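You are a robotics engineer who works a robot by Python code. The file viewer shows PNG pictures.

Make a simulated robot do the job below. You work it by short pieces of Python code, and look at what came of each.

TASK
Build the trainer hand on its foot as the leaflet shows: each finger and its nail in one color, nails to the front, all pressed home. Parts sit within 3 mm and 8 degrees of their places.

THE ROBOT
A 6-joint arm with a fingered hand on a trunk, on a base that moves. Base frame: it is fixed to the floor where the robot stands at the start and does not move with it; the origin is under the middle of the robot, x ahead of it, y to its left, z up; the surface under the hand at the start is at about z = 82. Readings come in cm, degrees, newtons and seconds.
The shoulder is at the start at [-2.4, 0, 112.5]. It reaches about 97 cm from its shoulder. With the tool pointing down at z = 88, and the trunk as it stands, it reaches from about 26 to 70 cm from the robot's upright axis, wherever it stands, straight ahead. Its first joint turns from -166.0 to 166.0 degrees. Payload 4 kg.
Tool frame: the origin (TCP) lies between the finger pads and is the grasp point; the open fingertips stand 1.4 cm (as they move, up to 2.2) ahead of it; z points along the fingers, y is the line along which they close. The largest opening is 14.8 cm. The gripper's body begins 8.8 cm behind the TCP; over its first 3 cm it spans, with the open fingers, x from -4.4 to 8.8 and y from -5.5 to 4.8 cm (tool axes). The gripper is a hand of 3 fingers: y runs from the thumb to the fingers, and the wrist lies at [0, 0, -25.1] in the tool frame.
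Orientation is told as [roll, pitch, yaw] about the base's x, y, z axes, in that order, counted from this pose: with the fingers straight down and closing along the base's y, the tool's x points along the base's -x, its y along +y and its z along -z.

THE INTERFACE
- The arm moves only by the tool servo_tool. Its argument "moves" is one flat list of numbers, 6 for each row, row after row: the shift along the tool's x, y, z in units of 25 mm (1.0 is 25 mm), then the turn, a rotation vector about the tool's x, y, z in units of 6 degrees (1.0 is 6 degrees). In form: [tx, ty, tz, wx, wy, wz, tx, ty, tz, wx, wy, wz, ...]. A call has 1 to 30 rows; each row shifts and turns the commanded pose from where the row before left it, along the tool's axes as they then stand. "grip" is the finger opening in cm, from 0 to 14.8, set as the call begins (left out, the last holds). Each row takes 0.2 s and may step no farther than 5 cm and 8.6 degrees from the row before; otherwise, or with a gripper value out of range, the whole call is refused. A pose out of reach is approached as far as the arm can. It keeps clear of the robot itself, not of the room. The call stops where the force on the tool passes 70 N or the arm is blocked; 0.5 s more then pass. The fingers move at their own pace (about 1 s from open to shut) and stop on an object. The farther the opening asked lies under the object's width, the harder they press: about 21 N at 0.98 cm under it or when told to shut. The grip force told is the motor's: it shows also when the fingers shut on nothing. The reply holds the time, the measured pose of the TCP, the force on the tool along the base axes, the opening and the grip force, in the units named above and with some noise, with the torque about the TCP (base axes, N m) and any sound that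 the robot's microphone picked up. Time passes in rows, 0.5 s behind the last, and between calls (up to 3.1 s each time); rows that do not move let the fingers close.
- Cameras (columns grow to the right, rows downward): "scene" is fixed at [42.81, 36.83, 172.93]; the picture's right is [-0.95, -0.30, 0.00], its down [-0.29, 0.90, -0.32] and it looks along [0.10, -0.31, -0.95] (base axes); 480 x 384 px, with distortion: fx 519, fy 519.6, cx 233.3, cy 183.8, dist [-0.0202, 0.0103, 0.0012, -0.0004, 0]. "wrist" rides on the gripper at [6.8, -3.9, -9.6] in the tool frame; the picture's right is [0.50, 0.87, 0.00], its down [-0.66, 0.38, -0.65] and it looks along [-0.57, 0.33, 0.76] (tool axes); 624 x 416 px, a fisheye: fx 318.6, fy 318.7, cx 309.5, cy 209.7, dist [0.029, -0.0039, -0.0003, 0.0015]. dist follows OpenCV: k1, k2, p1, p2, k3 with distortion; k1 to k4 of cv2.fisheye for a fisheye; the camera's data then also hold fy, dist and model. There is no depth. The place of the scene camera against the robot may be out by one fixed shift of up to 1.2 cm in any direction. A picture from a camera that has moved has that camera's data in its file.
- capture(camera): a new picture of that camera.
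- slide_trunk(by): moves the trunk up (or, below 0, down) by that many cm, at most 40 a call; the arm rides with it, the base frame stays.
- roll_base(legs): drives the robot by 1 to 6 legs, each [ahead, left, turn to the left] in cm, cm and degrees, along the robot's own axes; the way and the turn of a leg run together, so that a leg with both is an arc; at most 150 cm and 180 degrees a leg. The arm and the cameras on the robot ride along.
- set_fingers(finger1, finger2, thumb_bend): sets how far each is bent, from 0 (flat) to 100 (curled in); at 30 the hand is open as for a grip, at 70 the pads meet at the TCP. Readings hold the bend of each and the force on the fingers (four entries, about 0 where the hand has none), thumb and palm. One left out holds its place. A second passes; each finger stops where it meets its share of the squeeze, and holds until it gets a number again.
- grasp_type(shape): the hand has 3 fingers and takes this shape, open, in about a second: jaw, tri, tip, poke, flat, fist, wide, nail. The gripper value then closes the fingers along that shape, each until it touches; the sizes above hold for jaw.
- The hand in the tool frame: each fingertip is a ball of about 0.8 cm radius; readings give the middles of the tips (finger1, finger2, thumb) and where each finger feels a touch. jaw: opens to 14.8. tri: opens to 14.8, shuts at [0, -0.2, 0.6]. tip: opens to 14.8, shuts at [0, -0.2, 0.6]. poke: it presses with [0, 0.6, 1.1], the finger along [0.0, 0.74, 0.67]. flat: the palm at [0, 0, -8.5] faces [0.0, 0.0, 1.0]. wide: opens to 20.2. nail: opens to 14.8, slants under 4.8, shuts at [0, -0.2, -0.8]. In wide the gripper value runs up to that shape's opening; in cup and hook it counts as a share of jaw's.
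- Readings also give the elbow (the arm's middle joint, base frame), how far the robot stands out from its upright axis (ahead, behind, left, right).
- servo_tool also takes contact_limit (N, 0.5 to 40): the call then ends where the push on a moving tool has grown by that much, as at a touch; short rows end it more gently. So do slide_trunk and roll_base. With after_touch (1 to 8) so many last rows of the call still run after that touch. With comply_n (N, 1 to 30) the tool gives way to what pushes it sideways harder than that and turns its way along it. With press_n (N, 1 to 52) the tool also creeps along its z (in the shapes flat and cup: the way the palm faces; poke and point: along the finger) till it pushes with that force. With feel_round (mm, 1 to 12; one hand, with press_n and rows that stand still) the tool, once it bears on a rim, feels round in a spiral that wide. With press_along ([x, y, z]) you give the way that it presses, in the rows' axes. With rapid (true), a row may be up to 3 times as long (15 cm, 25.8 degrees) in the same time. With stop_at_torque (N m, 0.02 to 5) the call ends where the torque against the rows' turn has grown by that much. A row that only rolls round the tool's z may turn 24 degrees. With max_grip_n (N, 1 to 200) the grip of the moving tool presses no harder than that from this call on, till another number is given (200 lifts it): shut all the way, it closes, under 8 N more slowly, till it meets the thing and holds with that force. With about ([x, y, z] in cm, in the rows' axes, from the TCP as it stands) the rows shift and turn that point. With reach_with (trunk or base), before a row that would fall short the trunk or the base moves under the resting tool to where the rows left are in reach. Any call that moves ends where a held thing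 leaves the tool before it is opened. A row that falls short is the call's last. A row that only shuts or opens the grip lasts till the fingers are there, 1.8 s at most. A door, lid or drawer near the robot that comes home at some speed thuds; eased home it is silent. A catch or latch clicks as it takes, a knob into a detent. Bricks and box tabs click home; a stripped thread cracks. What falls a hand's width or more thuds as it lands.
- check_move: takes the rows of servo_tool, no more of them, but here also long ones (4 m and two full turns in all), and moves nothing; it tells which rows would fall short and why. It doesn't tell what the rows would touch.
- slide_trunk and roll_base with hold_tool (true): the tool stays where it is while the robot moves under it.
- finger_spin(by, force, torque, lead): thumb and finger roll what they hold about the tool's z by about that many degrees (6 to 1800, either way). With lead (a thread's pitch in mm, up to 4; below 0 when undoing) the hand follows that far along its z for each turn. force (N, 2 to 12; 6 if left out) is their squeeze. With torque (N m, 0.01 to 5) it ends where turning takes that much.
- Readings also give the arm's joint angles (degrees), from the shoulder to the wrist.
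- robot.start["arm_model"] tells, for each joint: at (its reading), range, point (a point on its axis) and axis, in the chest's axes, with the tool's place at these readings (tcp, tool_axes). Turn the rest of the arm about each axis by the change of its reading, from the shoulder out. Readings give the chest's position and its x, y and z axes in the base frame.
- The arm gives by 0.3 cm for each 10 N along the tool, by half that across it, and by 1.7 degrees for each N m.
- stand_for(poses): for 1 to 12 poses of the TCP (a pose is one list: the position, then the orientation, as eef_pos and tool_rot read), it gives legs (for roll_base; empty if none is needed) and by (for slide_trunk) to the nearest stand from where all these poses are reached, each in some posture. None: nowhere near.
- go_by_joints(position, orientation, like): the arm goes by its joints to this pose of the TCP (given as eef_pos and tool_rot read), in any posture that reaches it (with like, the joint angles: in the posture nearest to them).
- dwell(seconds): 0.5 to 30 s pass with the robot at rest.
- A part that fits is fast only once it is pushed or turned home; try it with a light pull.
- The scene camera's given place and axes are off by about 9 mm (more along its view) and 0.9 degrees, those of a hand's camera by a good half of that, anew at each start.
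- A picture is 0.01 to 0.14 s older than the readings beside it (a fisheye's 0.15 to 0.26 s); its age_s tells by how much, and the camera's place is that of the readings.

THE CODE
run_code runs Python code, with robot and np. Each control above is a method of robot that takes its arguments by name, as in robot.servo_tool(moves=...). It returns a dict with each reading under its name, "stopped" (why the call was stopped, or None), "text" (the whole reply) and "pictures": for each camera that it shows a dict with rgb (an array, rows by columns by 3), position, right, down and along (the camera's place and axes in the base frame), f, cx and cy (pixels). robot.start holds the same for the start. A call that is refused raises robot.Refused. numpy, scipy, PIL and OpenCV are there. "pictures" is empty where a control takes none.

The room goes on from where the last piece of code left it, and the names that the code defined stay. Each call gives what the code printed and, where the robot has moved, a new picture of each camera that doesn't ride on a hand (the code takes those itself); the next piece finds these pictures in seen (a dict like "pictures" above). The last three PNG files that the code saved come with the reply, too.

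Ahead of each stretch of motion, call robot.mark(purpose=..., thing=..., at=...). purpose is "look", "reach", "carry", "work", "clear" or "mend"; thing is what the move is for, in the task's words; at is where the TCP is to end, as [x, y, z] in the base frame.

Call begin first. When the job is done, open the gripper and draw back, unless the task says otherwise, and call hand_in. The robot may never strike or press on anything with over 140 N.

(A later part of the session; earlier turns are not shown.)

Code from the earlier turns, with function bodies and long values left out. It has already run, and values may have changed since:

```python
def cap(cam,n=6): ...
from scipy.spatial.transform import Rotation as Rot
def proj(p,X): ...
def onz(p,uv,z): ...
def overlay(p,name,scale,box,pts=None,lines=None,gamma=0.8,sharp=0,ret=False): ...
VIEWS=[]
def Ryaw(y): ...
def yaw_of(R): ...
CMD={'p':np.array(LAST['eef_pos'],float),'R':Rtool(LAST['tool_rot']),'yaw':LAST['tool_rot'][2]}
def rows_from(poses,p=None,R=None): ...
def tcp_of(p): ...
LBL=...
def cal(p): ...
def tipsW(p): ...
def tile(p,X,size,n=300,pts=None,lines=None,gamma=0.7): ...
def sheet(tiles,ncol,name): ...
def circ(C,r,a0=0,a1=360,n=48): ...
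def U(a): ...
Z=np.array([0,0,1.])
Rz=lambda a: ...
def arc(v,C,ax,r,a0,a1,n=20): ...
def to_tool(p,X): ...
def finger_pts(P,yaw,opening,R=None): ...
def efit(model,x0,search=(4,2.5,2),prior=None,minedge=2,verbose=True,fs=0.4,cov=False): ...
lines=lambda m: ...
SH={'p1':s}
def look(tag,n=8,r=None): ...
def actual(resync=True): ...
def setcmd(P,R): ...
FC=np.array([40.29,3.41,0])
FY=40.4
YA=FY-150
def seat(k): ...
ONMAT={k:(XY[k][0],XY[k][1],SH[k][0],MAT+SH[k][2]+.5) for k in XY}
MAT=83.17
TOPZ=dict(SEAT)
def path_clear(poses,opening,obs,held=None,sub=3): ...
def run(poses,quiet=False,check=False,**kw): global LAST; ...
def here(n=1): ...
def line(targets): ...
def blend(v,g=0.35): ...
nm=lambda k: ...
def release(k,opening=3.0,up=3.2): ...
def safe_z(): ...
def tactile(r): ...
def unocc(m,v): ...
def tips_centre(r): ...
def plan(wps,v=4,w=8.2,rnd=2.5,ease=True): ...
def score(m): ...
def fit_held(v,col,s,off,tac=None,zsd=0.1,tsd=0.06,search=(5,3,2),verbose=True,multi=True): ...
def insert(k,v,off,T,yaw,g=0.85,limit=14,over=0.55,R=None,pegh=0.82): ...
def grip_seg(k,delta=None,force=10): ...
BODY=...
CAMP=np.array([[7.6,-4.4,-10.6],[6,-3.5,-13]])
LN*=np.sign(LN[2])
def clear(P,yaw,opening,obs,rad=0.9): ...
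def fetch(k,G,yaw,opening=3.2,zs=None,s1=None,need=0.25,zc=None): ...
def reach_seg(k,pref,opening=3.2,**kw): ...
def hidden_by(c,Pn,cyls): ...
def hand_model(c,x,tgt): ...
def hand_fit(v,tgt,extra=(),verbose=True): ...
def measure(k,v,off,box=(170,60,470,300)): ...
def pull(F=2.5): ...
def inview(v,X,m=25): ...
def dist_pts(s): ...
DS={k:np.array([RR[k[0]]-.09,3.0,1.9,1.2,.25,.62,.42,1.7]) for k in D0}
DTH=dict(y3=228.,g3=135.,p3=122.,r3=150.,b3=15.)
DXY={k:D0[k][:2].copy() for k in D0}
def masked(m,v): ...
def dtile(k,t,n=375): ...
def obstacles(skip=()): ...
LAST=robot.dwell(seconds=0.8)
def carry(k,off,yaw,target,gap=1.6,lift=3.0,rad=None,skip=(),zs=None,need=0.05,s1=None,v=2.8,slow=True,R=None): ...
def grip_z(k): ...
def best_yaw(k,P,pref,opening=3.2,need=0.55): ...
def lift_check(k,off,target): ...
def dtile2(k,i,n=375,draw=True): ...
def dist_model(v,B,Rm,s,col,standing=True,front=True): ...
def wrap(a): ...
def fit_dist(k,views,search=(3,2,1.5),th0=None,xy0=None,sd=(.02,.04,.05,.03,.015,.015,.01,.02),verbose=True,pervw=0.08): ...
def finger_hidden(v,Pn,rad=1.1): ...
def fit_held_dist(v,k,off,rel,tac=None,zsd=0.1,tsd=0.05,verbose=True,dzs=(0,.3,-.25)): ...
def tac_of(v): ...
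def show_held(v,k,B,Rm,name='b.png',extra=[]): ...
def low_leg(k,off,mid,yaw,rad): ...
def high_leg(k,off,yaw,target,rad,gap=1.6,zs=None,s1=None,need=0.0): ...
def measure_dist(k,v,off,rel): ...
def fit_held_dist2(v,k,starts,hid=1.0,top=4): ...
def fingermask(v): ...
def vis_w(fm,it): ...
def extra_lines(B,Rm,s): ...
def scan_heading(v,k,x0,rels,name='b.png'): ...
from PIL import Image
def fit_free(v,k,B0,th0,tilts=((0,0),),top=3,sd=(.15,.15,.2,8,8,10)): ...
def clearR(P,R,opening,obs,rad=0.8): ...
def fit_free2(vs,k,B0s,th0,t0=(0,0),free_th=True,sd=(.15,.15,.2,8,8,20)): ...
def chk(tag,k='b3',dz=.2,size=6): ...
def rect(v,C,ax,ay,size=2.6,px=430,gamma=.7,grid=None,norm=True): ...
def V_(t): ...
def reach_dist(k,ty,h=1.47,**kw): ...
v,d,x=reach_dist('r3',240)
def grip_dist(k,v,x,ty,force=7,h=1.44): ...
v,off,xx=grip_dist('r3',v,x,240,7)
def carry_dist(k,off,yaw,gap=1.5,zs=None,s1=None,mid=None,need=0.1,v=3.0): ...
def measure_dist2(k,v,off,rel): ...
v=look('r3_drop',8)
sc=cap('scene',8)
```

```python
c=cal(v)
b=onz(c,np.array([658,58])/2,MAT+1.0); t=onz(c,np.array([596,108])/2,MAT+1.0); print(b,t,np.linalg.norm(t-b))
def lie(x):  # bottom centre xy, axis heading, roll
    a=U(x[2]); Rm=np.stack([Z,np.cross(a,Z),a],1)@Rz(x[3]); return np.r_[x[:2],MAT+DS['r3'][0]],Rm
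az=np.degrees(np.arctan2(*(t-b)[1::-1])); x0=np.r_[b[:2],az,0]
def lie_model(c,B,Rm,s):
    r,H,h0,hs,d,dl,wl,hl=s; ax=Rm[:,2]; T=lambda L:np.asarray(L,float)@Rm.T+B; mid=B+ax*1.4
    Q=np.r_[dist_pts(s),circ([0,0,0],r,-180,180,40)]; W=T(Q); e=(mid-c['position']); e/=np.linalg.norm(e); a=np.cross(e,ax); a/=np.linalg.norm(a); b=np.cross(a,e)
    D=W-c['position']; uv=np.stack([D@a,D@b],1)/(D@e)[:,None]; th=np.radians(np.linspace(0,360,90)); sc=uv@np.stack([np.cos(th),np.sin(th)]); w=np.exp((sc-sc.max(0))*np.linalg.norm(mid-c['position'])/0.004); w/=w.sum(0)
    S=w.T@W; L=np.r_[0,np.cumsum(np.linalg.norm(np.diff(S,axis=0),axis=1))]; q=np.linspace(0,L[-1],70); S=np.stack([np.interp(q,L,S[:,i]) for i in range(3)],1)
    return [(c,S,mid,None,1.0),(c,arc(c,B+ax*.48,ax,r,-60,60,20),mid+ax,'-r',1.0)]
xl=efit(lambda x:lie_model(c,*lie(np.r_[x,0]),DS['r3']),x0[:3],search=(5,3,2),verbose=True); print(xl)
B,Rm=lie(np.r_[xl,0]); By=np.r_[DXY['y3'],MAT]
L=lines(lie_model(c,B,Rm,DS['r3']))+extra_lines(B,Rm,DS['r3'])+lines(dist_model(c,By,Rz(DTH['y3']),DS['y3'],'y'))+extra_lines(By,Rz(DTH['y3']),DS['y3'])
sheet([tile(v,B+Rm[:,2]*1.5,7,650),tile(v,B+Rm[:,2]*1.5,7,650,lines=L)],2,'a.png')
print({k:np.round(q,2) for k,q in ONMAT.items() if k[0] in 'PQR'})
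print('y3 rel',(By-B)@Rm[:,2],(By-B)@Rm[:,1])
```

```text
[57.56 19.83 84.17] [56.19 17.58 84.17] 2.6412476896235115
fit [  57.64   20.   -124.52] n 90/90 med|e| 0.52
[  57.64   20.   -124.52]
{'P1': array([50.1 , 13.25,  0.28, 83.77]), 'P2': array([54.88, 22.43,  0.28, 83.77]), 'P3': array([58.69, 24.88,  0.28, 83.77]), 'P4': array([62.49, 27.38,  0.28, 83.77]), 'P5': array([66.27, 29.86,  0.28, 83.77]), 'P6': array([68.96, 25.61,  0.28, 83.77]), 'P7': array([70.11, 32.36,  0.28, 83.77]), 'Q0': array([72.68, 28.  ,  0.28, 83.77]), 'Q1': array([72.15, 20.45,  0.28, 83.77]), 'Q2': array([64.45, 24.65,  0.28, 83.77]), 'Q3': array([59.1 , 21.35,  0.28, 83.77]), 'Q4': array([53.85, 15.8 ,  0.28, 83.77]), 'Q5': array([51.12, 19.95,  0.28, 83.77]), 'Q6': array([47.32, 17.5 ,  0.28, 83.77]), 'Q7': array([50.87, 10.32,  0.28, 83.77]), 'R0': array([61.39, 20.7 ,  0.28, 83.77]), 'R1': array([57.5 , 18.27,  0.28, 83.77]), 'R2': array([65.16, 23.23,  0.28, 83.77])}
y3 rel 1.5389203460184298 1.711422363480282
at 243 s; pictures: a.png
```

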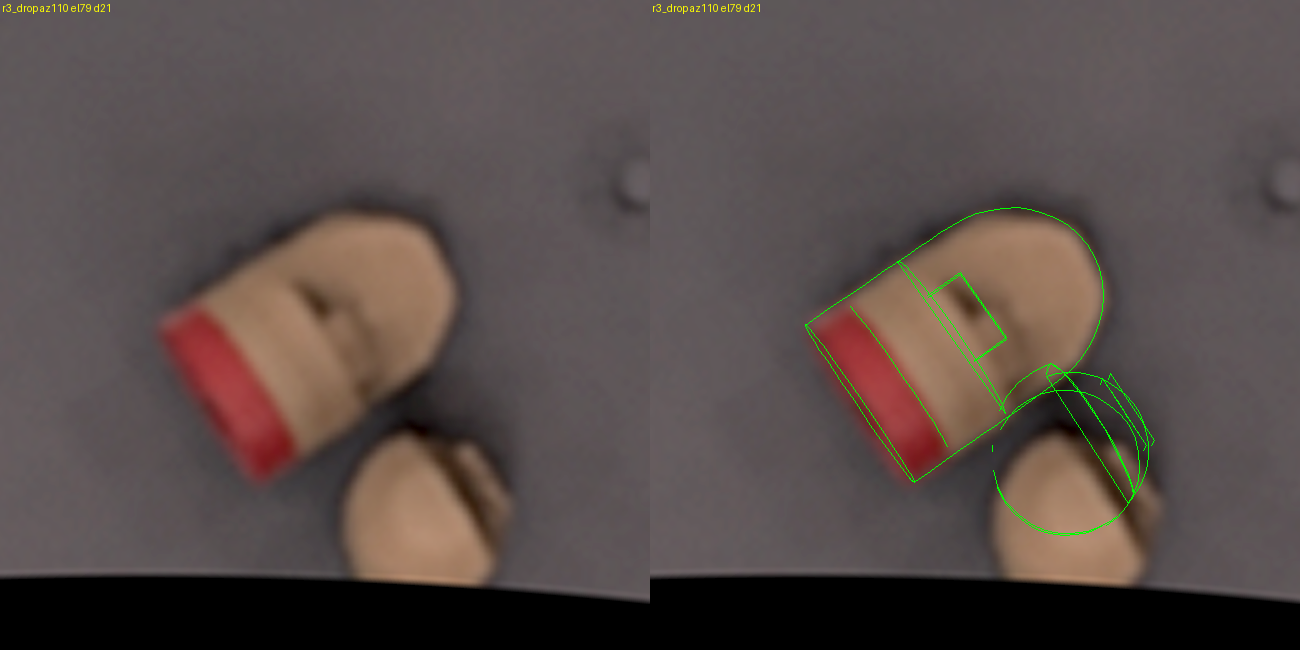

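```python
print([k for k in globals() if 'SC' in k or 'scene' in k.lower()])
L=[circ(np.r_[q[:2],MAT+.5],.28,-180,180,16) for k,q in ONMAT.items() if k[0] in 'PQR']+[circ(By,.82,-180,180,30)]
overlay(c,'a.png',4.5,(160,0,460,130),None,L,sharp=1)
s0=robot.start['pictures']['scene']; 
def crop(p,box,z=14): return Image.fromarray(np.clip(p['rgb'],0,255).astype(np.uint8)).crop(box).resize(((box[2]-box[0])*z,(box[3]-box[1])*z),Image.BICUBIC)
box=(175,225,221,271); sheet([crop(s0,box),crop(sc,box)],2,'b.png')
print([ (w['tag']) for w in VIEWS])
```

```text
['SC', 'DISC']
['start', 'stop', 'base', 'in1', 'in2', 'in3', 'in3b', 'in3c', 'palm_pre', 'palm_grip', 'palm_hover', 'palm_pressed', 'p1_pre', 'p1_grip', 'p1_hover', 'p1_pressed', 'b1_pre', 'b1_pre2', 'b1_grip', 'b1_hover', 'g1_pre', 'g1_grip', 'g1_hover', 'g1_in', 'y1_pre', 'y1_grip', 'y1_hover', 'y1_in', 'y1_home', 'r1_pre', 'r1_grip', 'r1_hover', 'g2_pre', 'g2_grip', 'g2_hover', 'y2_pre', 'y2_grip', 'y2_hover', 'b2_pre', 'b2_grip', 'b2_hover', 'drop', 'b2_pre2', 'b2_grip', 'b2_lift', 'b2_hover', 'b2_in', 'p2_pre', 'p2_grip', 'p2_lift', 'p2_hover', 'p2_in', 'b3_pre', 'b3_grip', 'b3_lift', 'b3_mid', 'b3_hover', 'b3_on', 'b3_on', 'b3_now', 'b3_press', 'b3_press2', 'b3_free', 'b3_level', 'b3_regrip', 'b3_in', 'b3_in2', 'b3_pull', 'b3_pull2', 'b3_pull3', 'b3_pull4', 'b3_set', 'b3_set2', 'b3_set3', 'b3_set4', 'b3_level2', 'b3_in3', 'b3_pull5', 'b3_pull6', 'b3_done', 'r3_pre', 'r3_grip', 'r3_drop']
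at 243 s; pictures: a.png, b.png
```

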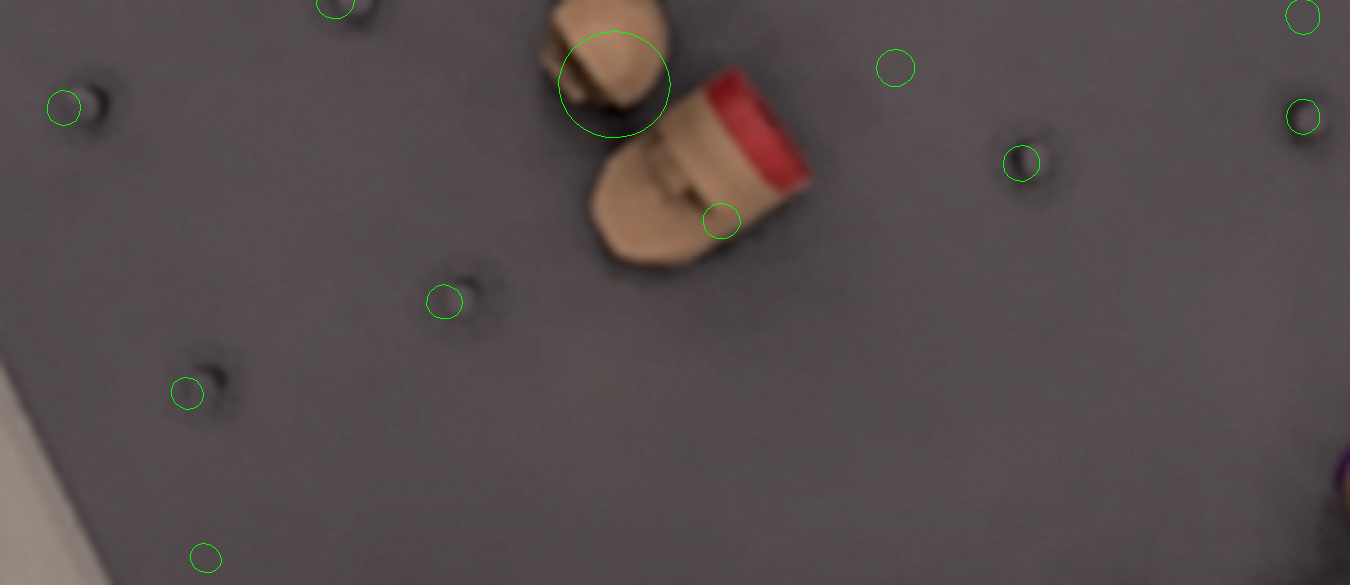

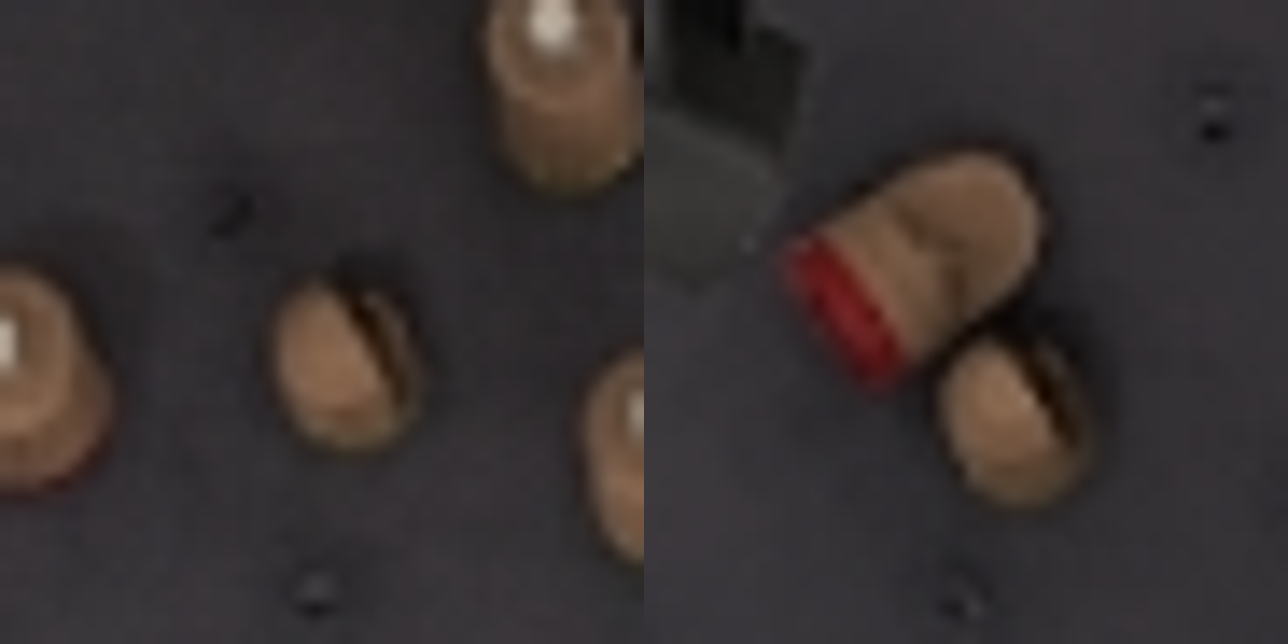

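```python
cands=[]
for w in VIEWS:
    if w['tag'] in('start','stop','base'): continue
    cc=cal(w)
    for k,q in ONMAT.items():
        if k[0] in 'PQR':
            p=np.r_[q[:2],MAT+.3]; dd=p-cc['position']; uv=proj(cc,p[None])[0]
            if 20<uv[0]<600 and 15<uv[1]<400 and not finger_hidden(w,p[None])[0]: cands.append((np.linalg.norm(dd),np.degrees(np.arcsin(-dd[2]/np.linalg.norm(dd))),k,w))
cands=[t for t in cands if t[1]<58]; cands.sort(key=lambda t:t[0]); ts=[]
for dd,el,k,w in cands[:12]:
    q=ONMAT[k]; p=np.r_[q[:2],MAT]; ts.append(tile(w,p+Z*.3,2.5,320,gamma=.6,lines=[circ(p,.28,-180,180,20),circ(p+Z*.6,.28,-180,180,20)]))
sheet(ts,4,'a.png'); print([(k,w['tag']) for dd,el,k,w in cands[:12]])
```

```text
[('Q2', 'b2_pre2'), ('Q2', 'b2_grip'), ('R2', 'b2_pre2'), ('R2', 'b2_grip'), ('P7', 'y2_grip'), ('P4', 'b2_pre2'), ('P4', 'b2_grip'), ('Q2', 'r3_pre'), ('Q2', 'r3_grip'), ('P2', 'p2_pre'), ('Q1', 'b2_pre'), ('P2', 'p2_grip')]
at 243 s; pictures: a.png
```

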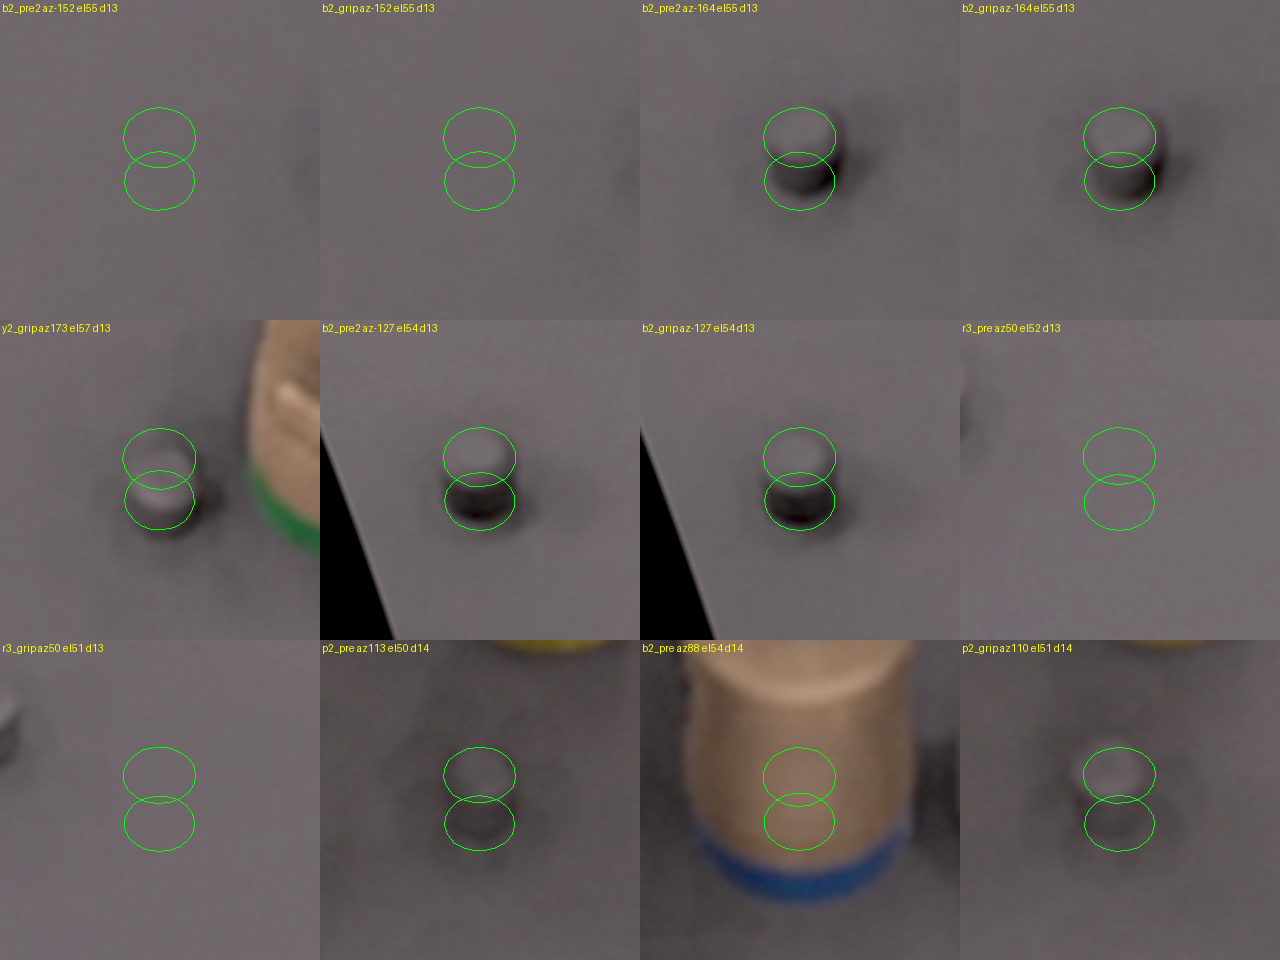

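```python
for k in ('Q2','Q3','Q7'): ONMAT.pop(k,None)
for k in list(ONMAT):
    if k[0] in 'PQR': q=ONMAT[k]; ONMAT[k]=(q[0]+.1,q[1]+.08,.3,MAT+.47)
print(ONMAT['y3'],ONMAT['y3t'],ONMAT['r3'],ONMAT['r3t'],BODY.shape,CAMP)
def setmat(k,xy):
    DXY[k]=np.array(xy,float)
    for j in (k,k+'t'): ONMAT[j]=(xy[0],xy[1])+tuple(ONMAT[j][2:])
setmat('y3',(54.85,20.26))
def clearG(P,R,opening,obs,rad=0.85,n=3):
    F=finger_pts(P,0,opening,R); Q=np.concatenate([F,BODY@R.T+P,CAMP@R.T+P]); r1=np.tile(np.r_[np.linspace(.8,.95,10),np.linspace(.95,1.25,10),np.full(10,1.25)],3); rr=np.r_[r1,np.zeros(len(BODY)),2.2,1.5]
    o={'leaflet':float(((Q-LBL)@LN-rr).min()),'mat':float((Q[:,2]-MAT-rr).min())}
    for k,(x,y,r,z1) in obs.items(): o[k]=float((np.hypot(np.maximum(np.hypot(Q[:,0]-x,Q[:,1]-y)-r,0),np.maximum(Q[:,2]-z1,0))-rr).min())
    return [(k,round(d,2)) for k,d in sorted(o.items(),key=lambda t:t[1])[:n]]
def lean(R,toward,deg):
    """tilt the tool so that its body leans toward the heading"""
    return Rot.from_rotvec(np.cross(Z,U(toward))*np.radians(deg)).as_matrix()@R
ob=obstacles(skip=('r3',))
a=Rm[:,2]; lat=Rm[:,1]; C=B+a*1.35-lat*0.76; R1_=lean(Ryaw(-64.5),145.5,5); G1=np.r_[C[:2],MAT+1.1]-R1_[:,2]*.6
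print('end grip',G1,clearG(G1,R1_,4.4,ob),clearG(G1,R1_,3.1,ob))
for lam in (90,100,110):
  for xy in ((63,17.5),(63.5,18),(62.5,17)):
    psi=lam-90; Rp=lean(Ryaw(psi),lam+180,8); Gp=np.r_[xy,MAT+1.02]-Rp[:,2]*.6
    Rs=lean(Ryaw(psi),lam,62); Gs=np.r_[xy,MAT+1.2]-Rs@[0,.91,.6]
    print(lam,xy,'pick',clearG(Gp,Rp,4.6,ob,n=2),'set',clearG(Gs,Rs,3.0,ob,n=4))
```

```text
(np.float64(55.359156608785845), np.float64(19.705313013906324), np.float64(0.8441230439776344), 85.57000000000001) (np.float64(55.359156608785845), np.float64(19.705313013906324), 0.5, 86.17) (np.float64(74.96227879572248), np.float64(24.340500477810544), np.float64(1.0248185116893322), 85.57000000000001) (np.float64(74.96227879572248), np.float64(24.340500477810544), 0.5, 86.17) (192, 3) [[  7.6  -4.4 -10.6]
 [  6.   -3.5 -13. ]]
end grip [57.46 18.49 84.87] [('mat', 0.17), ('Q4', 0.54), ('y3', 1.45)] [('mat', 0.2), ('Q4', 1.06), ('y3', 1.22)]
90 (63, 17.5) pick [('mat', -0.21), ('pna', 0.26)] set [('mat', 0.19), ('R0', 0.84), ('P3', 1.12), ('R2', 1.32)]
90 (63.5, 18) pick [('mat', -0.21), ('pna', 0.54)] set [('mat', 0.19), ('R0', 0.36), ('P3', 0.8), ('P6', 1.44)]
90 (62.5, 17) pick [('mat', -0.21), ('pnb', 0.16)] set [('mat', 0.19), ('R2', 1.16), ('R1', 1.22), ('R0', 1.41)]
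100 (63, 17.5) pick [('mat', -0.21), ('pna', 0.33)] set [('mat', 0.19), ('R2', 0.53), ('y3', 0.98), ('R1', 1.26)]
100 (63.5, 18) pick [('mat', -0.21), ('bnb', 0.63)] set [('mat', 0.19), ('R2', 0.72), ('R0', 0.77), ('P3', 1.4)]
100 (62.5, 17) pick [('mat', -0.21), ('pna', -0.09)] set [('mat', 0.19), ('y3', 0.3), ('R2', 0.4), ('y3t', 0.64)]
110 (63, 17.5) pick [('mat', -0.21), ('bnb', 0.28)] set [('y3', -0.06), ('mat', 0.19), ('R2', 0.22), ('y3t', 0.28)]
110 (63.5, 18) pick [('mat', -0.21), ('bnb', -0.05)] set [('mat', 0.19), ('R2', 0.24), ('y3', 0.58), ('y3t', 0.93)]
110 (62.5, 17) pick [('mat', -0.21), ('pna', 0.31)] set [('y3', -0.64), ('y3t', -0.3), ('mat', 0.19), ('R2', 0.23)]
at 243 s; pictures: none, as the robot has not moved
```

```python
print(CMD['p'],yaw_of(CMD['R']),CMD['yaw']); actual()
LAM=93; XY=np.array([63.2,18.0])
Rs=lean(Ryaw(LAM-90),LAM,64); Gs=np.r_[XY,MAT+1.2]-Rs@[0,.91,.6]
seq=[(G1+Z*3.4,R1_),(G1,R1_),(np.r_[XY,MAT+1.7],Ryaw(LAM-90)),(Gs+Z*2,lean(Ryaw(LAM-90),LAM,32)),(Gs,Rs)]
print(robot.check_move(moves=rows_from(seq))['text'])
def path_clearG(poses,opening,obs):
    best=None
    for q,Q in poses:
        c=clearG(q,Q,opening,obs,n=1)[0]
        if best is None or c[1]<best[1]: best=c
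    return best
H=G1+Z*3.2
poses=line([(H+Z*2.5,Rot.from_rotvec(Rot.from_matrix(R1_@CMD['R'].T).as_rotvec()*.8).as_matrix()@CMD['R'],1.7),(H,R1_,1.3)])
print(len(poses),path_clearG(poses,4.4,obstacles(skip=('r3',))))
robot.mark(purpose='mend',thing=nm('r3'),at=G1.tolist())
r=run(poses+[poses[-1]]*2,grip=4.4,check=True)
v=look('r3_lie',8); blend(v); c=cal(v)
xl=efit(lambda x:lie_model(c,*lie(np.r_[x,0]),DS['r3']),xl,search=(7,4,2.5,1.5),verbose=True)
B,Rm=lie(np.r_[xl,0]); By=np.r_[DXY['y3'],MAT]
L=lines(lie_model(c,B,Rm,DS['r3']))+extra_lines(B,Rm,DS['r3'])+lines(dist_model(c,By,Rz(DTH['y3']),DS['y3'],'y'))+[circ(np.r_[ONMAT['R1'][:2],MAT+.45],.27,-180,180,20)]
sheet([tile(v,B+Rm[:,2]*1.5,8,650),tile(v,B+Rm[:,2]*1.5,8,650,lines=L)],2,'a.png')
```

```text
[58.11 14.56 95.98] [   0.33    0.01 -101.84] -101.83580352827944
every row is in reach
fingertips at the last pose, as now bent (base frame): [[62.2, 17.8, 84.7], [64.1, 17.9, 84.7], [63.2, 17.2, 86.1]]
8 ('y3t', 2.05)
t 244.9 [57.42, 18.48, 88.18] [2.5, -4.1, -64.4] F [0.7, 0.7, 0.0] open 4.32 ff [0.0, 0.0, 0.0]  | mean force: [0.3, 0.19, 0.07]
pose err [ 0.03 -0.06  0.2 ] [ 0.01  0.16 -0.18]
fit [  57.45   19.85 -126.84] n 86/90 med|e| 0.23
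at 245 s; pictures: scene, a.png
```

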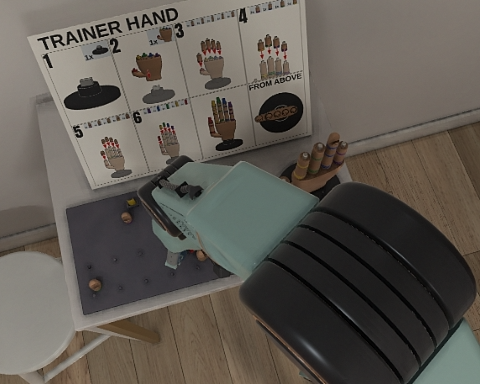

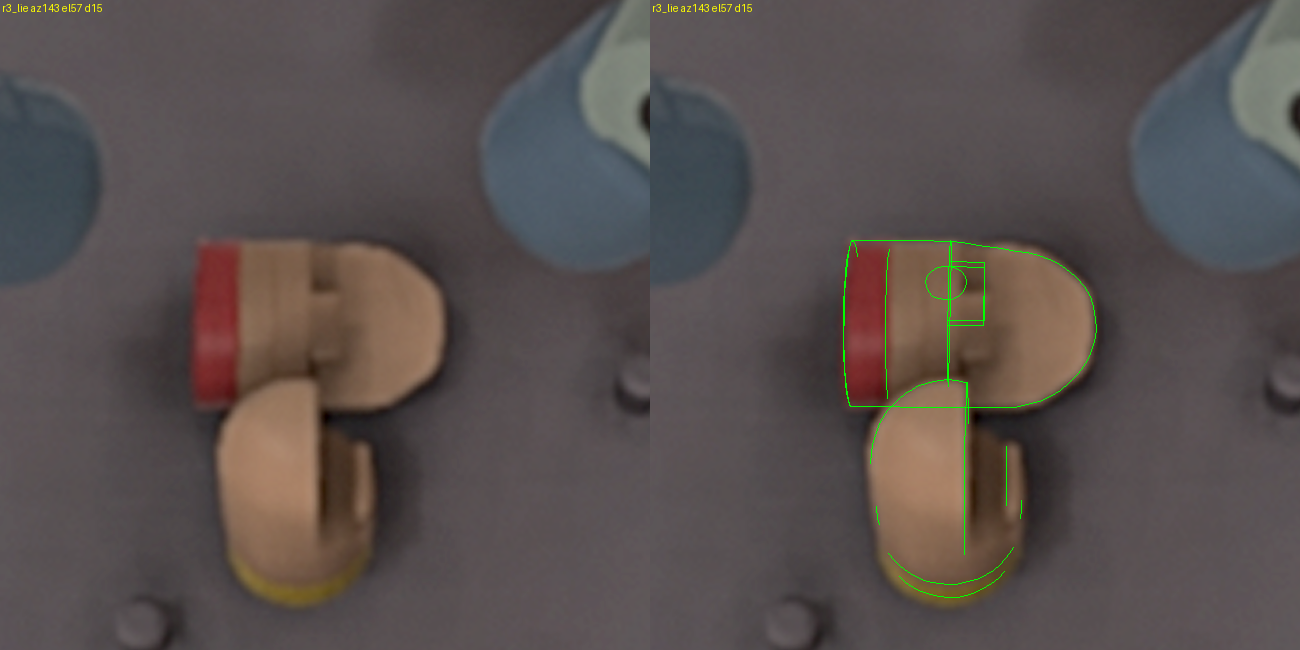

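```python
P,R=tcp_of(v); a=Rm[:,2]; lat=Rm[:,1]; C=B+a*1.42-lat*0.76
R1_=lean(Ryaw(xl[2]+60),xl[2]-90,5); G1=np.r_[C[:2],MAT+1.08]-R1_[:,2]*.6; print(G1,clearG(G1,R1_,4.4,obstacles(skip=('r3',))))
err=P-CMD['p']; poses=line([(G1+Z*.8-.5*err,R1_,1.0),(G1-.5*err,R1_,.4)])
r=run(poses+[poses[-1]]*2,contact_limit=4)
v=look('r3_lie2',8); blend(v); c=cal(v); P,R=tcp_of(v)
xl=efit(lambda x:lie_model(c,*lie(np.r_[x,33]),DS['r3'])[:1],xl,search=(4,2.5,1.5),verbose=True)
B,Rm=lie(np.r_[xl,33]); TW=tipsW(v); print('tips s,lat,h',np.c_[(TW-B)@Rm[:,2],(TW-B)@np.cross(Rm[:,2],Z),TW[:,2]-MAT])
L=lines(lie_model(c,B,Rm,DS['r3']))+extra_lines(B,Rm,DS['r3'])
sheet([tile(v,B+Rm[:,2]*1.5,8,650),tile(v,B+Rm[:,2]*1.5,8,650,lines=L)],2,'a.png')
```

```text
[57.17 18.29 84.85] [('mat', 0.15), ('Q4', 0.31), ('y3', 1.25)]
t 246.9 [57.1, 18.19, 84.8] [2.5, -4.2, -66.8] F [-0.9, -0.2, -0.6] open 4.32 ff [0.0, 0.0, 0.0]  | mean force: [-0.18, -0.02, -0.06]
pose err [-0.06 -0.06 -0.03] [ 0.07  0.13 -0.14]
fit [  57.31   19.96 -125.22] n 62/70 med|e| 0.50
tips s,lat,h [[-1.13  0.57  0.8 ]
 [ 1.55 -3.86  1.21]
 [ 4.07  0.74  0.9 ]]
at 247 s; pictures: scene, a.png
```

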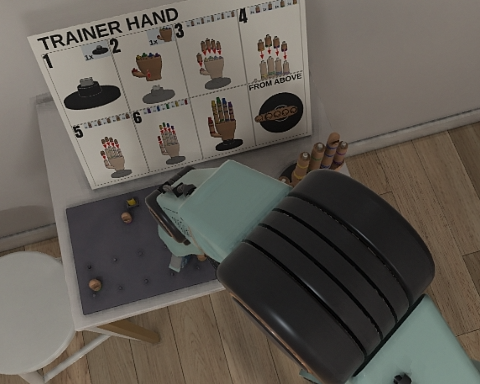

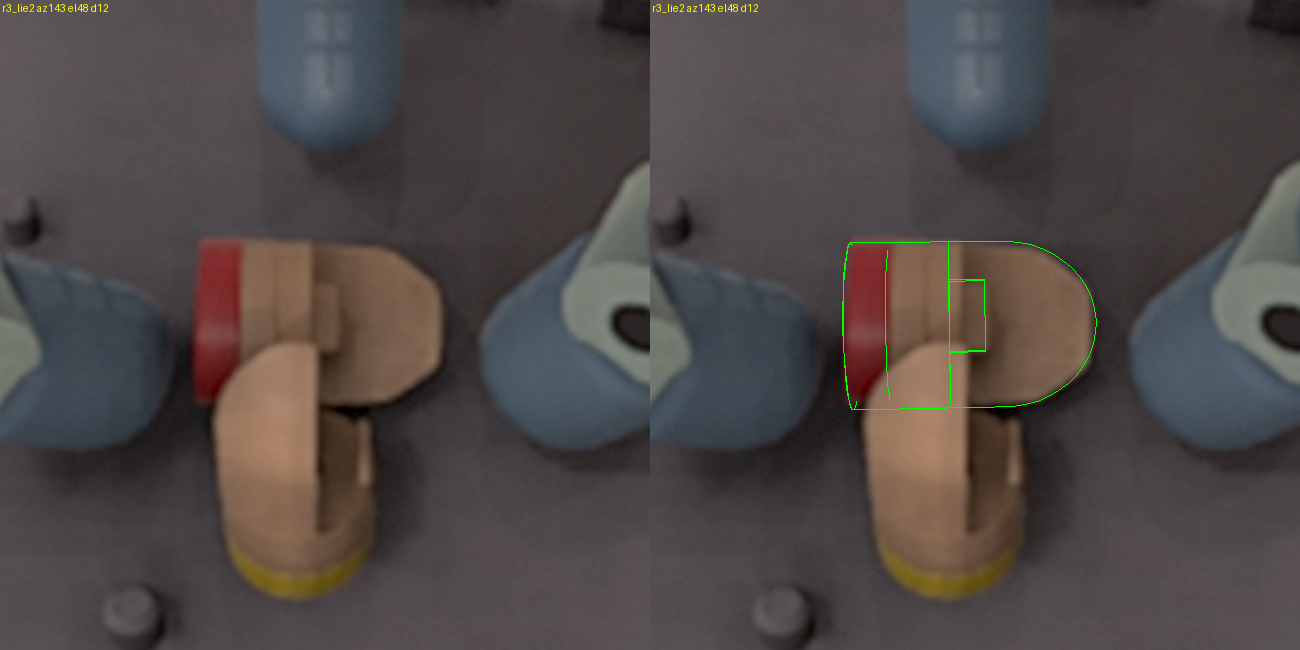

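```python
run(here(1),grip=0,max_grip_n=5,quiet=True); r=run(here(2)); print(LAST['grasp_force'],LAST['fingertips'],LAST['bend'])
v=look('r3_endgrip',8); c=cal(v); P,R=tcp_of(v)
xl2=efit(lambda x:lie_model(c,*lie(np.r_[x,33]),DS['r3'])[:1],xl,search=(4,2.5,1.5),verbose=True)
B,Rm=lie(np.r_[xl2,33]); TW=tipsW(v); print('tips s,lat,h',np.c_[(TW-B)@Rm[:,2],(TW-B)@np.cross(Rm[:,2],Z),TW[:,2]-MAT])
L=lines(lie_model(c,B,Rm,DS['r3']))+extra_lines(B,Rm,DS['r3'])
sheet([tile(v,B+Rm[:,2]*1.5,8,650),tile(v,B+Rm[:,2]*1.5,8,650,lines=L)],2,'a.png')
```

```text
t 248.9 [57.09, 18.19, 84.84] [2.5, -4.2, -66.8] F [-0.7, 0.0, 1.4] open 2.14 ff [2.8, 1.8, 2.3]  | mean force: [-0.19, 0.36, 0.55] | touch: [[1.54, 0.75, 0.74], [0.0, 0.07, 0.67], [0.0, -1.67, 0.89]]
3.4 [[1.98, 1.19, 0.53], [-0.58, 0.3, 0.52], [0.04, -2.09, 0.53]] [62.0, 71.0, 63.0]
fit [  57.21   19.98 -121.84] n 59/70 med|e| 0.37
tips s,lat,h [[-0.57  0.09  1.01]
 [ 1.62 -1.5   1.17]
 [ 3.23  0.37  1.01]]
at 249 s; pictures: scene, a.png
```

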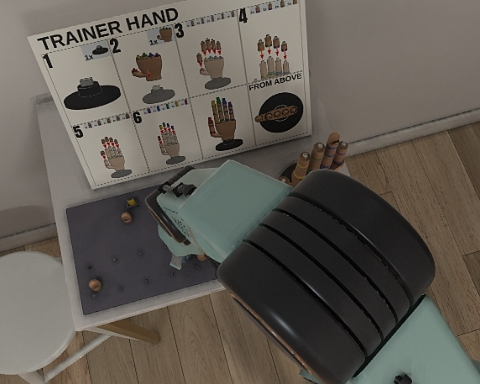

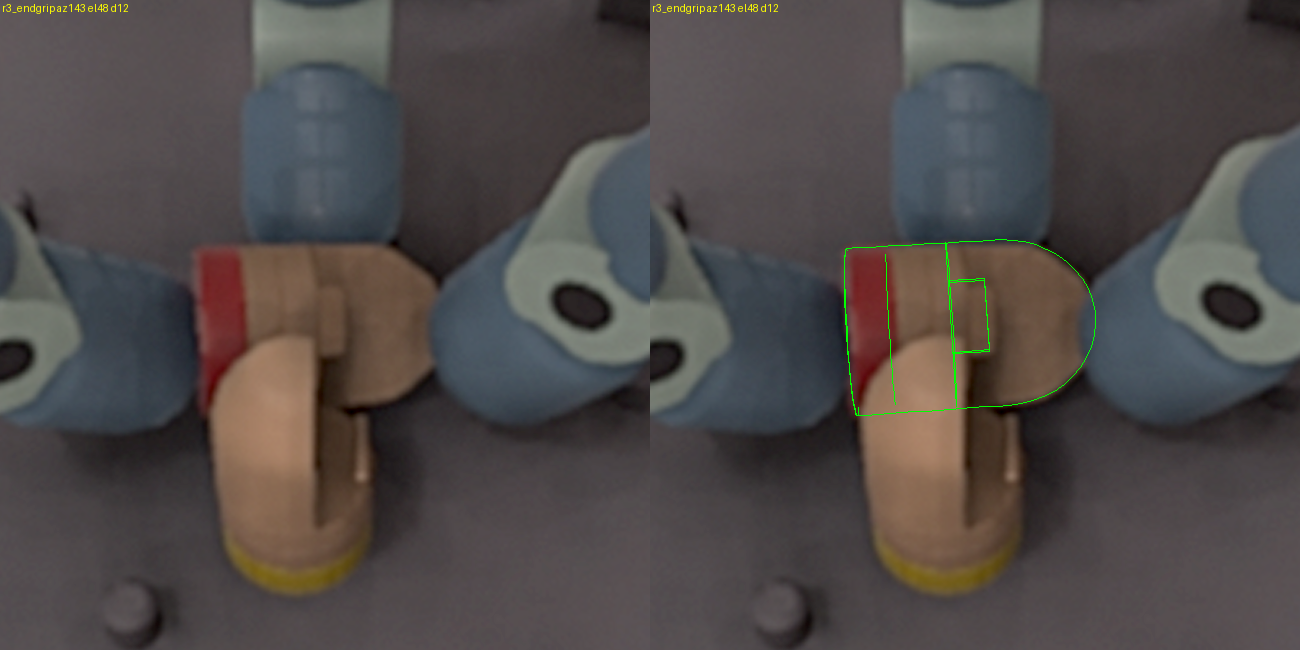

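```python
xl=np.r_[xl2[:2],-123.5]; B,Rm=lie(np.r_[xl,33])
Bn=np.r_[XY-U(LAM+180)[:2]*1.74,B[2]]; Rr=Rz(wrap(LAM+180-xl[2])); Rn=Rr@CMD['R']; Pn=Bn+Rr@(CMD['p']-B)
p0=CMD['p'].copy()
poses=line([(p0+Z*1.05+[.15,-.1,0],CMD['R'],0.35),(Pn+Z*1.05,Rn,1.0),(Pn+Z*0.05,Rn,.4)])
print(len(poses),[clearG(q,Q,3.0,obstacles(skip=('r3',)),n=2)[0:2] for q,Q in poses[2::2]])
robot.mark(purpose='mend',thing=nm('r3'),at=Pn.tolist())
r=run(poses+[poses[-1]]*2,check=True); print(LAST['grasp_force'],LAST['fingertips'],LAST['bend'])
v=look('r3_moved',8); c=cal(v); P,R=tcp_of(v)
xl=efit(lambda x:lie_model(c,*lie(np.r_[x,33]),DS['r3'])[:1],np.r_[Bn[:2],LAM+180],search=(5,2.5,1.5),verbose=True)
B,Rm=lie(np.r_[xl,33]); L=lines(lie_model(c,B,Rm,DS['r3']))+extra_lines(B,Rm,DS['r3'])
sheet([tile(v,B+Rm[:,2]*1.5,8,650),tile(v,B+Rm[:,2]*1.5,8,650,lines=L)],2,'a.png')
```

```text
14 [[('mat', 0.9), ('y3', 1.07)], [('mat', 1.16), ('R1', 1.33)], [('mat', 1.16), ('R0', 1.2)], [('R0', 0.69), ('mat', 1.16)], [('R0', 1.14), ('mat', 1.16)], [('mat', 0.49), ('R0', 0.69)]]
t 250.4 [57.32, 18.24, 85.69] [2.3, -4.2, -66.7] F [-1.1, -0.2, 1.1] open 1.03 ff [0.9, 0.1, 1.7] STOP stopped in row 5: the held thing left the tool; the commande | touch: [[1.09, 0.25, 0.7], -, [-0.07, -1.64, 1.38]]
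0.0 [[1.5, 0.9, 0.6], [-0.36, 0.15, 0.55], [0.05, -1.62, 0.59]] [65.0, 71.0, 66.0]
fit [ 62.42  19.55 293.99] n 17/70 med|e| 0.34
at 250 s; pictures: scene, a.png
```

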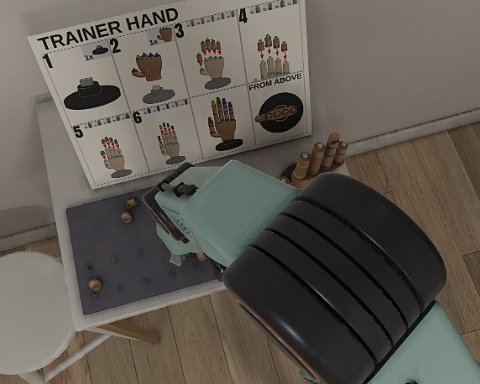

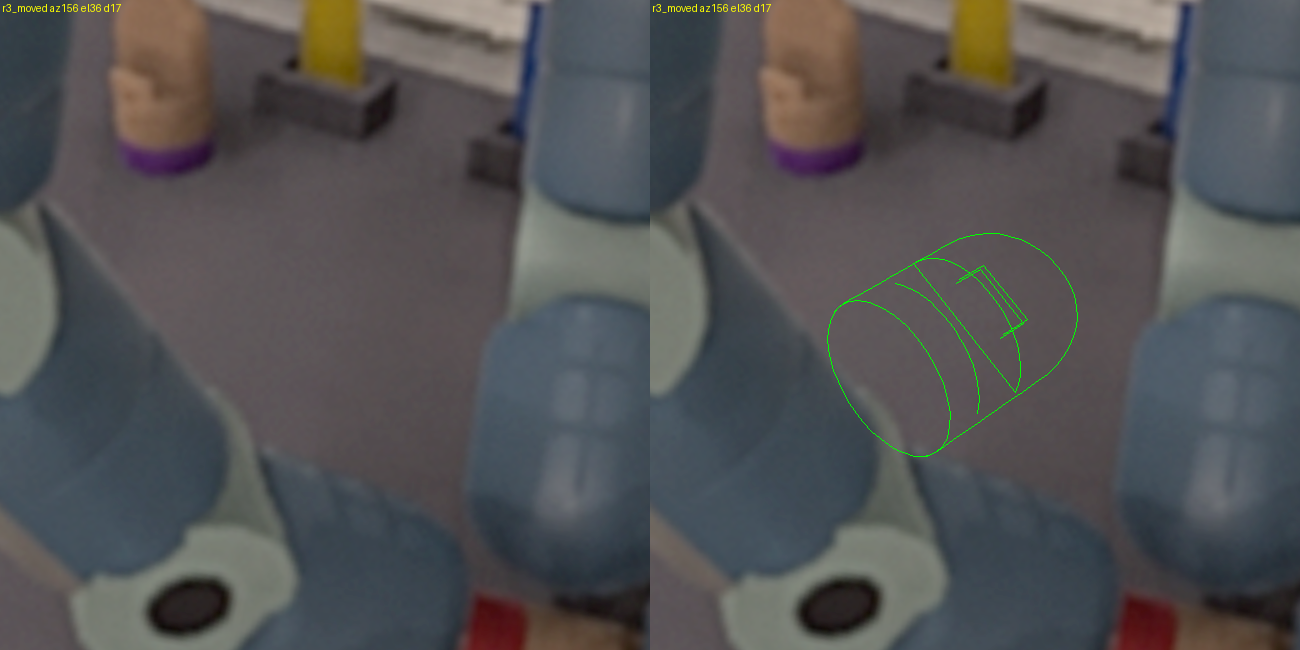

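```python
print(LAST['text']); B0=np.r_[57.25,19.98,MAT+1.0]
sheet([tile(v,B0+U(237)*1.5,7,650),tile(V_('r3_endgrip'),B0+U(237)*1.5,7,650)],2,'a.png'); print(tipsW(v)-[0,0,MAT])
```

```text
clock: 250.4
eef_pos: [57.32, 18.24, 85.69]
tool_rot: [2.3, -4.2, -66.7]
contact_force: [-1.1, -0.2, 1.1]
ft_torque: [-0.03, -0.01, 0.0]
opening: 1.03
grasp_force: 0.0
shape: jaw
bend: [65.0, 71.0, 66.0]
finger forces: [0.9, 0.1, 0.0, 0.0, 1.7, 0.1]
fingertips: [[1.5, 0.9, 0.6], [-0.36, 0.15, 0.55], [0.05, -1.62, 0.59]]
touch: [[1.09, 0.25, 0.7], -, [-0.07, -1.64, 1.38]]
joint angles: [22.3, 30.8, 0.0, 115.1, 5.3, 22.4, -54.3]
elbow: [38.91, 29.34, 139.95]
joints allow a turn about the tool's z of: [220.0, -120.0]
trunk travel left (down, up): [-27.5, 4.2]
robot x, y, heading: [17.76, 39.42, -4.1]
stands out: [45.4, 27.8, 34.3, 26.0]
chest position: [12.3, 39.74, 112.86]
chest axes: [[0.9886, -0.0717, -0.1321], [0.0723, 0.9974, 0.0], [0.1318, -0.0096, 0.9912]]
stops so far: 1
stopped in row 5: the held thing left the tool; the commanded pose is now the measured one
[[57.6  19.98  1.9 ]
 [57.64 17.98  2.05]
 [55.86 17.65  1.91]]
at 250 s; pictures: a.png
```

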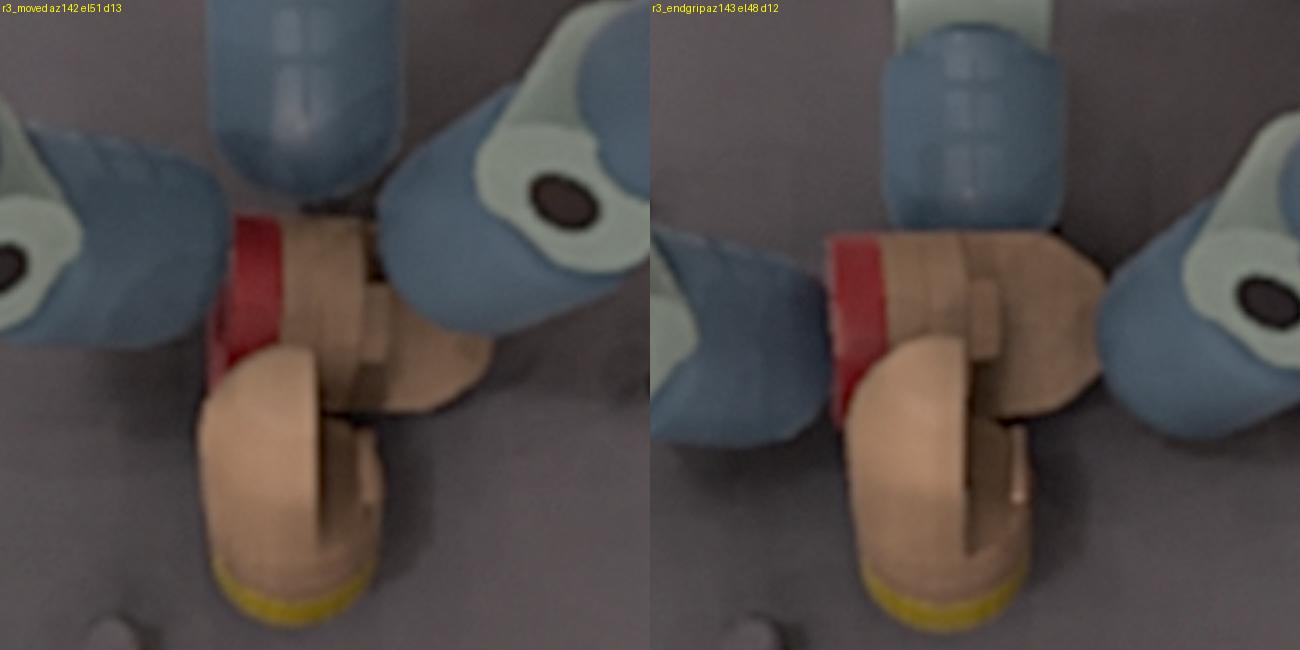

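```python
print([(w['tag'],w['read']['opening'],w['read']['fingertips']) for w in VIEWS if w['tag'] in('palm_pre','palm_grip','in3c','in2')])
actual(); xl=np.array([57.25,19.98,236.5]); B,Rm=lie(np.r_[xl,33])
def pose2(xl,sc=0.0,h=1.05,tp=3):
    Rp=lean(Ryaw(xl[2]+90),xl[2],tp); return np.r_[xl[:2]+U(xl[2])[:2]*sc,MAT+h]-Rp[:,2]*.6,Rp
G2,R2_=pose2(xl); ob=obstacles(skip=('r3',)); print(G2,clearG(G2,R2_,6.6,ob,n=5),clearG(G2,R2_,2.6,ob,n=5))
p0=CMD['p'].copy(); H=G2+Z*3.1
poses=here(1)+line([(np.r_[p0[:2],H[2]],CMD['R'],1.1),(H,R2_,1.0)])
print([clearG(q,Q,6.6,ob,n=1)[0] for q,Q in poses])
```

```text
[('in2', 8.95, [[4.5, 2.62, 0.59], [-4.54, 2.63, 0.54], [0.04, -5.26, 0.67]]), ('in3c', 7.5, [[3.98, 2.26, 0.58], [-3.91, 2.36, 0.51], [-0.03, -4.54, 0.64]]), ('palm_pre', 6.15, [[3.42, 1.86, 0.63], [-3.32, 1.91, 0.57], [0.04, -3.9, 0.59]]), ('palm_grip', 3.81, [[1.7, 1.37, 0.53], [-1.8, 1.37, 0.3], [0.02, -2.67, 0.64]])]
[57.23 19.95 84.82] [('mat', 0.04), ('Q4', 0.21), ('R0', 0.22), ('P2', 0.35), ('y3', 1.79)] [('mat', 0.14), ('R1', 0.5), ('y3', 0.52), ('P2', 0.54), ('y3t', 0.87)]
[('Q4', 0.63), ('Q4', 1.67), ('y3', 2.4), ('y3', 2.32), ('y3', 2.27), ('y3', 2.26), ('y3', 2.28), ('y3', 2.33), ('y3', 2.39)]
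at 250 s; pictures: none, as the robot has not moved
```

```python
robot.mark(purpose='mend',thing=nm('r3'),at=G2.tolist())
r=run(poses+[poses[-1]]*2,grip=6.6,check=True)
v=look('r3_lie3',8); blend(v); c=cal(v)
xl=efit(lambda x:lie_model(c,*lie(np.r_[x,33]),DS['r3'])[:1],xl,search=(8,4,2.5,1.5),verbose=True)
B,Rm=lie(np.r_[xl,33]); By=np.r_[DXY['y3'],MAT]
L=lines(lie_model(c,B,Rm,DS['r3']))+extra_lines(B,Rm,DS['r3'])+lines(dist_model(c,By,Rz(DTH['y3']),DS['y3'],'y'))+[circ(np.r_[ONMAT[k][:2],MAT+.45],.27,-180,180,20) for k in('R1','R0','Q4','P2')]
sheet([tile(v,B+Rm[:,2]*1.0,10,650),tile(v,B+Rm[:,2]*1.0,10,650,lines=L)],2,'a.png')
```

```text
t 253.2 [57.14, 19.96, 87.83] [3.1, -0.1, -33.6] F [0.0, 0.0, -0.4] open 6.57 ff [0.0, 0.1, 0.0]  | mean force: [-0.31, -0.25, 0.4]
pose err [-0.04  0.01 -0.06] [-0.19 -0.13  0.09]
fit [ 57.04  19.58 235.05] n 63/70 med|e| 0.22
at 253 s; pictures: scene, a.png
```

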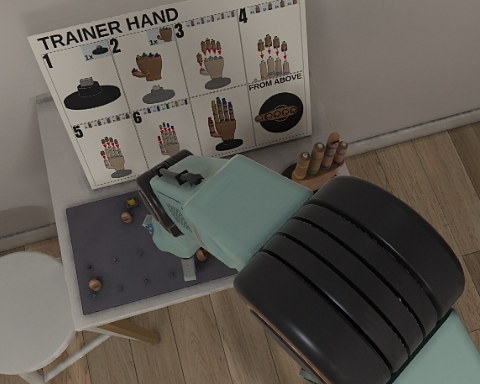

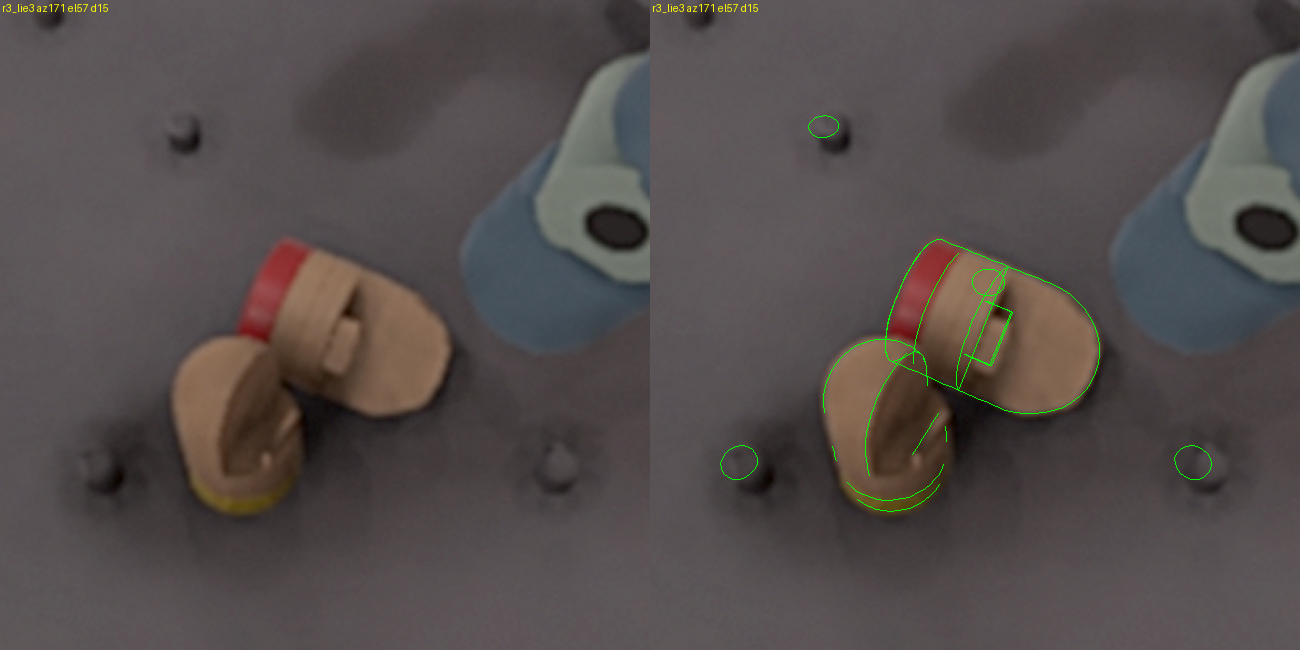

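```python
for k in list(ONMAT):
    if k[0] in 'PQR': q=ONMAT[k]; ONMAT[k]=(q[0]-.1,q[1]-.15,.3,MAT+.47)
P,R=tcp_of(v); err=P-CMD['p']
G2,R2_=pose2(xl,-0.2,1.07); G2=G2-np.cross(U(xl[2]),Z)*0.05; print(clearG(G2,R2_,6.8,obstacles(skip=('r3',)),n=5))
poses=line([(G2+Z*.8-.5*err,R2_,1.0),(G2-.5*err,R2_,.4)])
r=run(poses+[poses[-1]]*2,contact_limit=4,grip=6.8)
v=look('r3_lie4',8); blend(v); c=cal(v); P,R=tcp_of(v)
xl=efit(lambda x:lie_model(c,*lie(np.r_[x,42]),DS['r3'])[:1],xl,search=(4,2.5,1.5),verbose=True)
B,Rm=lie(np.r_[xl,42]); TW=tipsW(v); print('tips s,lat,h',np.c_[(TW-B)@Rm[:,2],(TW-B)@np.cross(Rm[:,2],Z),TW[:,2]-MAT])
L=lines(lie_model(c,B,Rm,DS['r3']))+extra_lines(B,Rm,DS['r3'])
sheet([tile(v,B+Rm[:,2]*.5,10,650),tile(v,B+Rm[:,2]*.5,10,650,lines=L)],2,'a.png')
```

```text
[('mat', 0.05), ('Q4', 0.08), ('P2', 0.4), ('R0', 0.41), ('y3', 1.66)]
t 255.0 [57.27, 19.61, 84.81] [3.3, 0.0, -34.7] F [0.3, -0.1, 0.6] open 6.76 ff [0.0, 0.0, 0.1]  | mean force: [0.01, -0.27, -0.55]
pose err [ 0.04  0.03 -0.06] [-0.26  0.05 -0.29]
fit [ 57.1   19.67 234.23] n 62/70 med|e| 0.28
tips s,lat,h [[-2.25  3.62  1.22]
 [-2.21 -3.64  1.14]
 [ 4.13 -0.2   0.85]]
at 255 s; pictures: scene, a.png
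```

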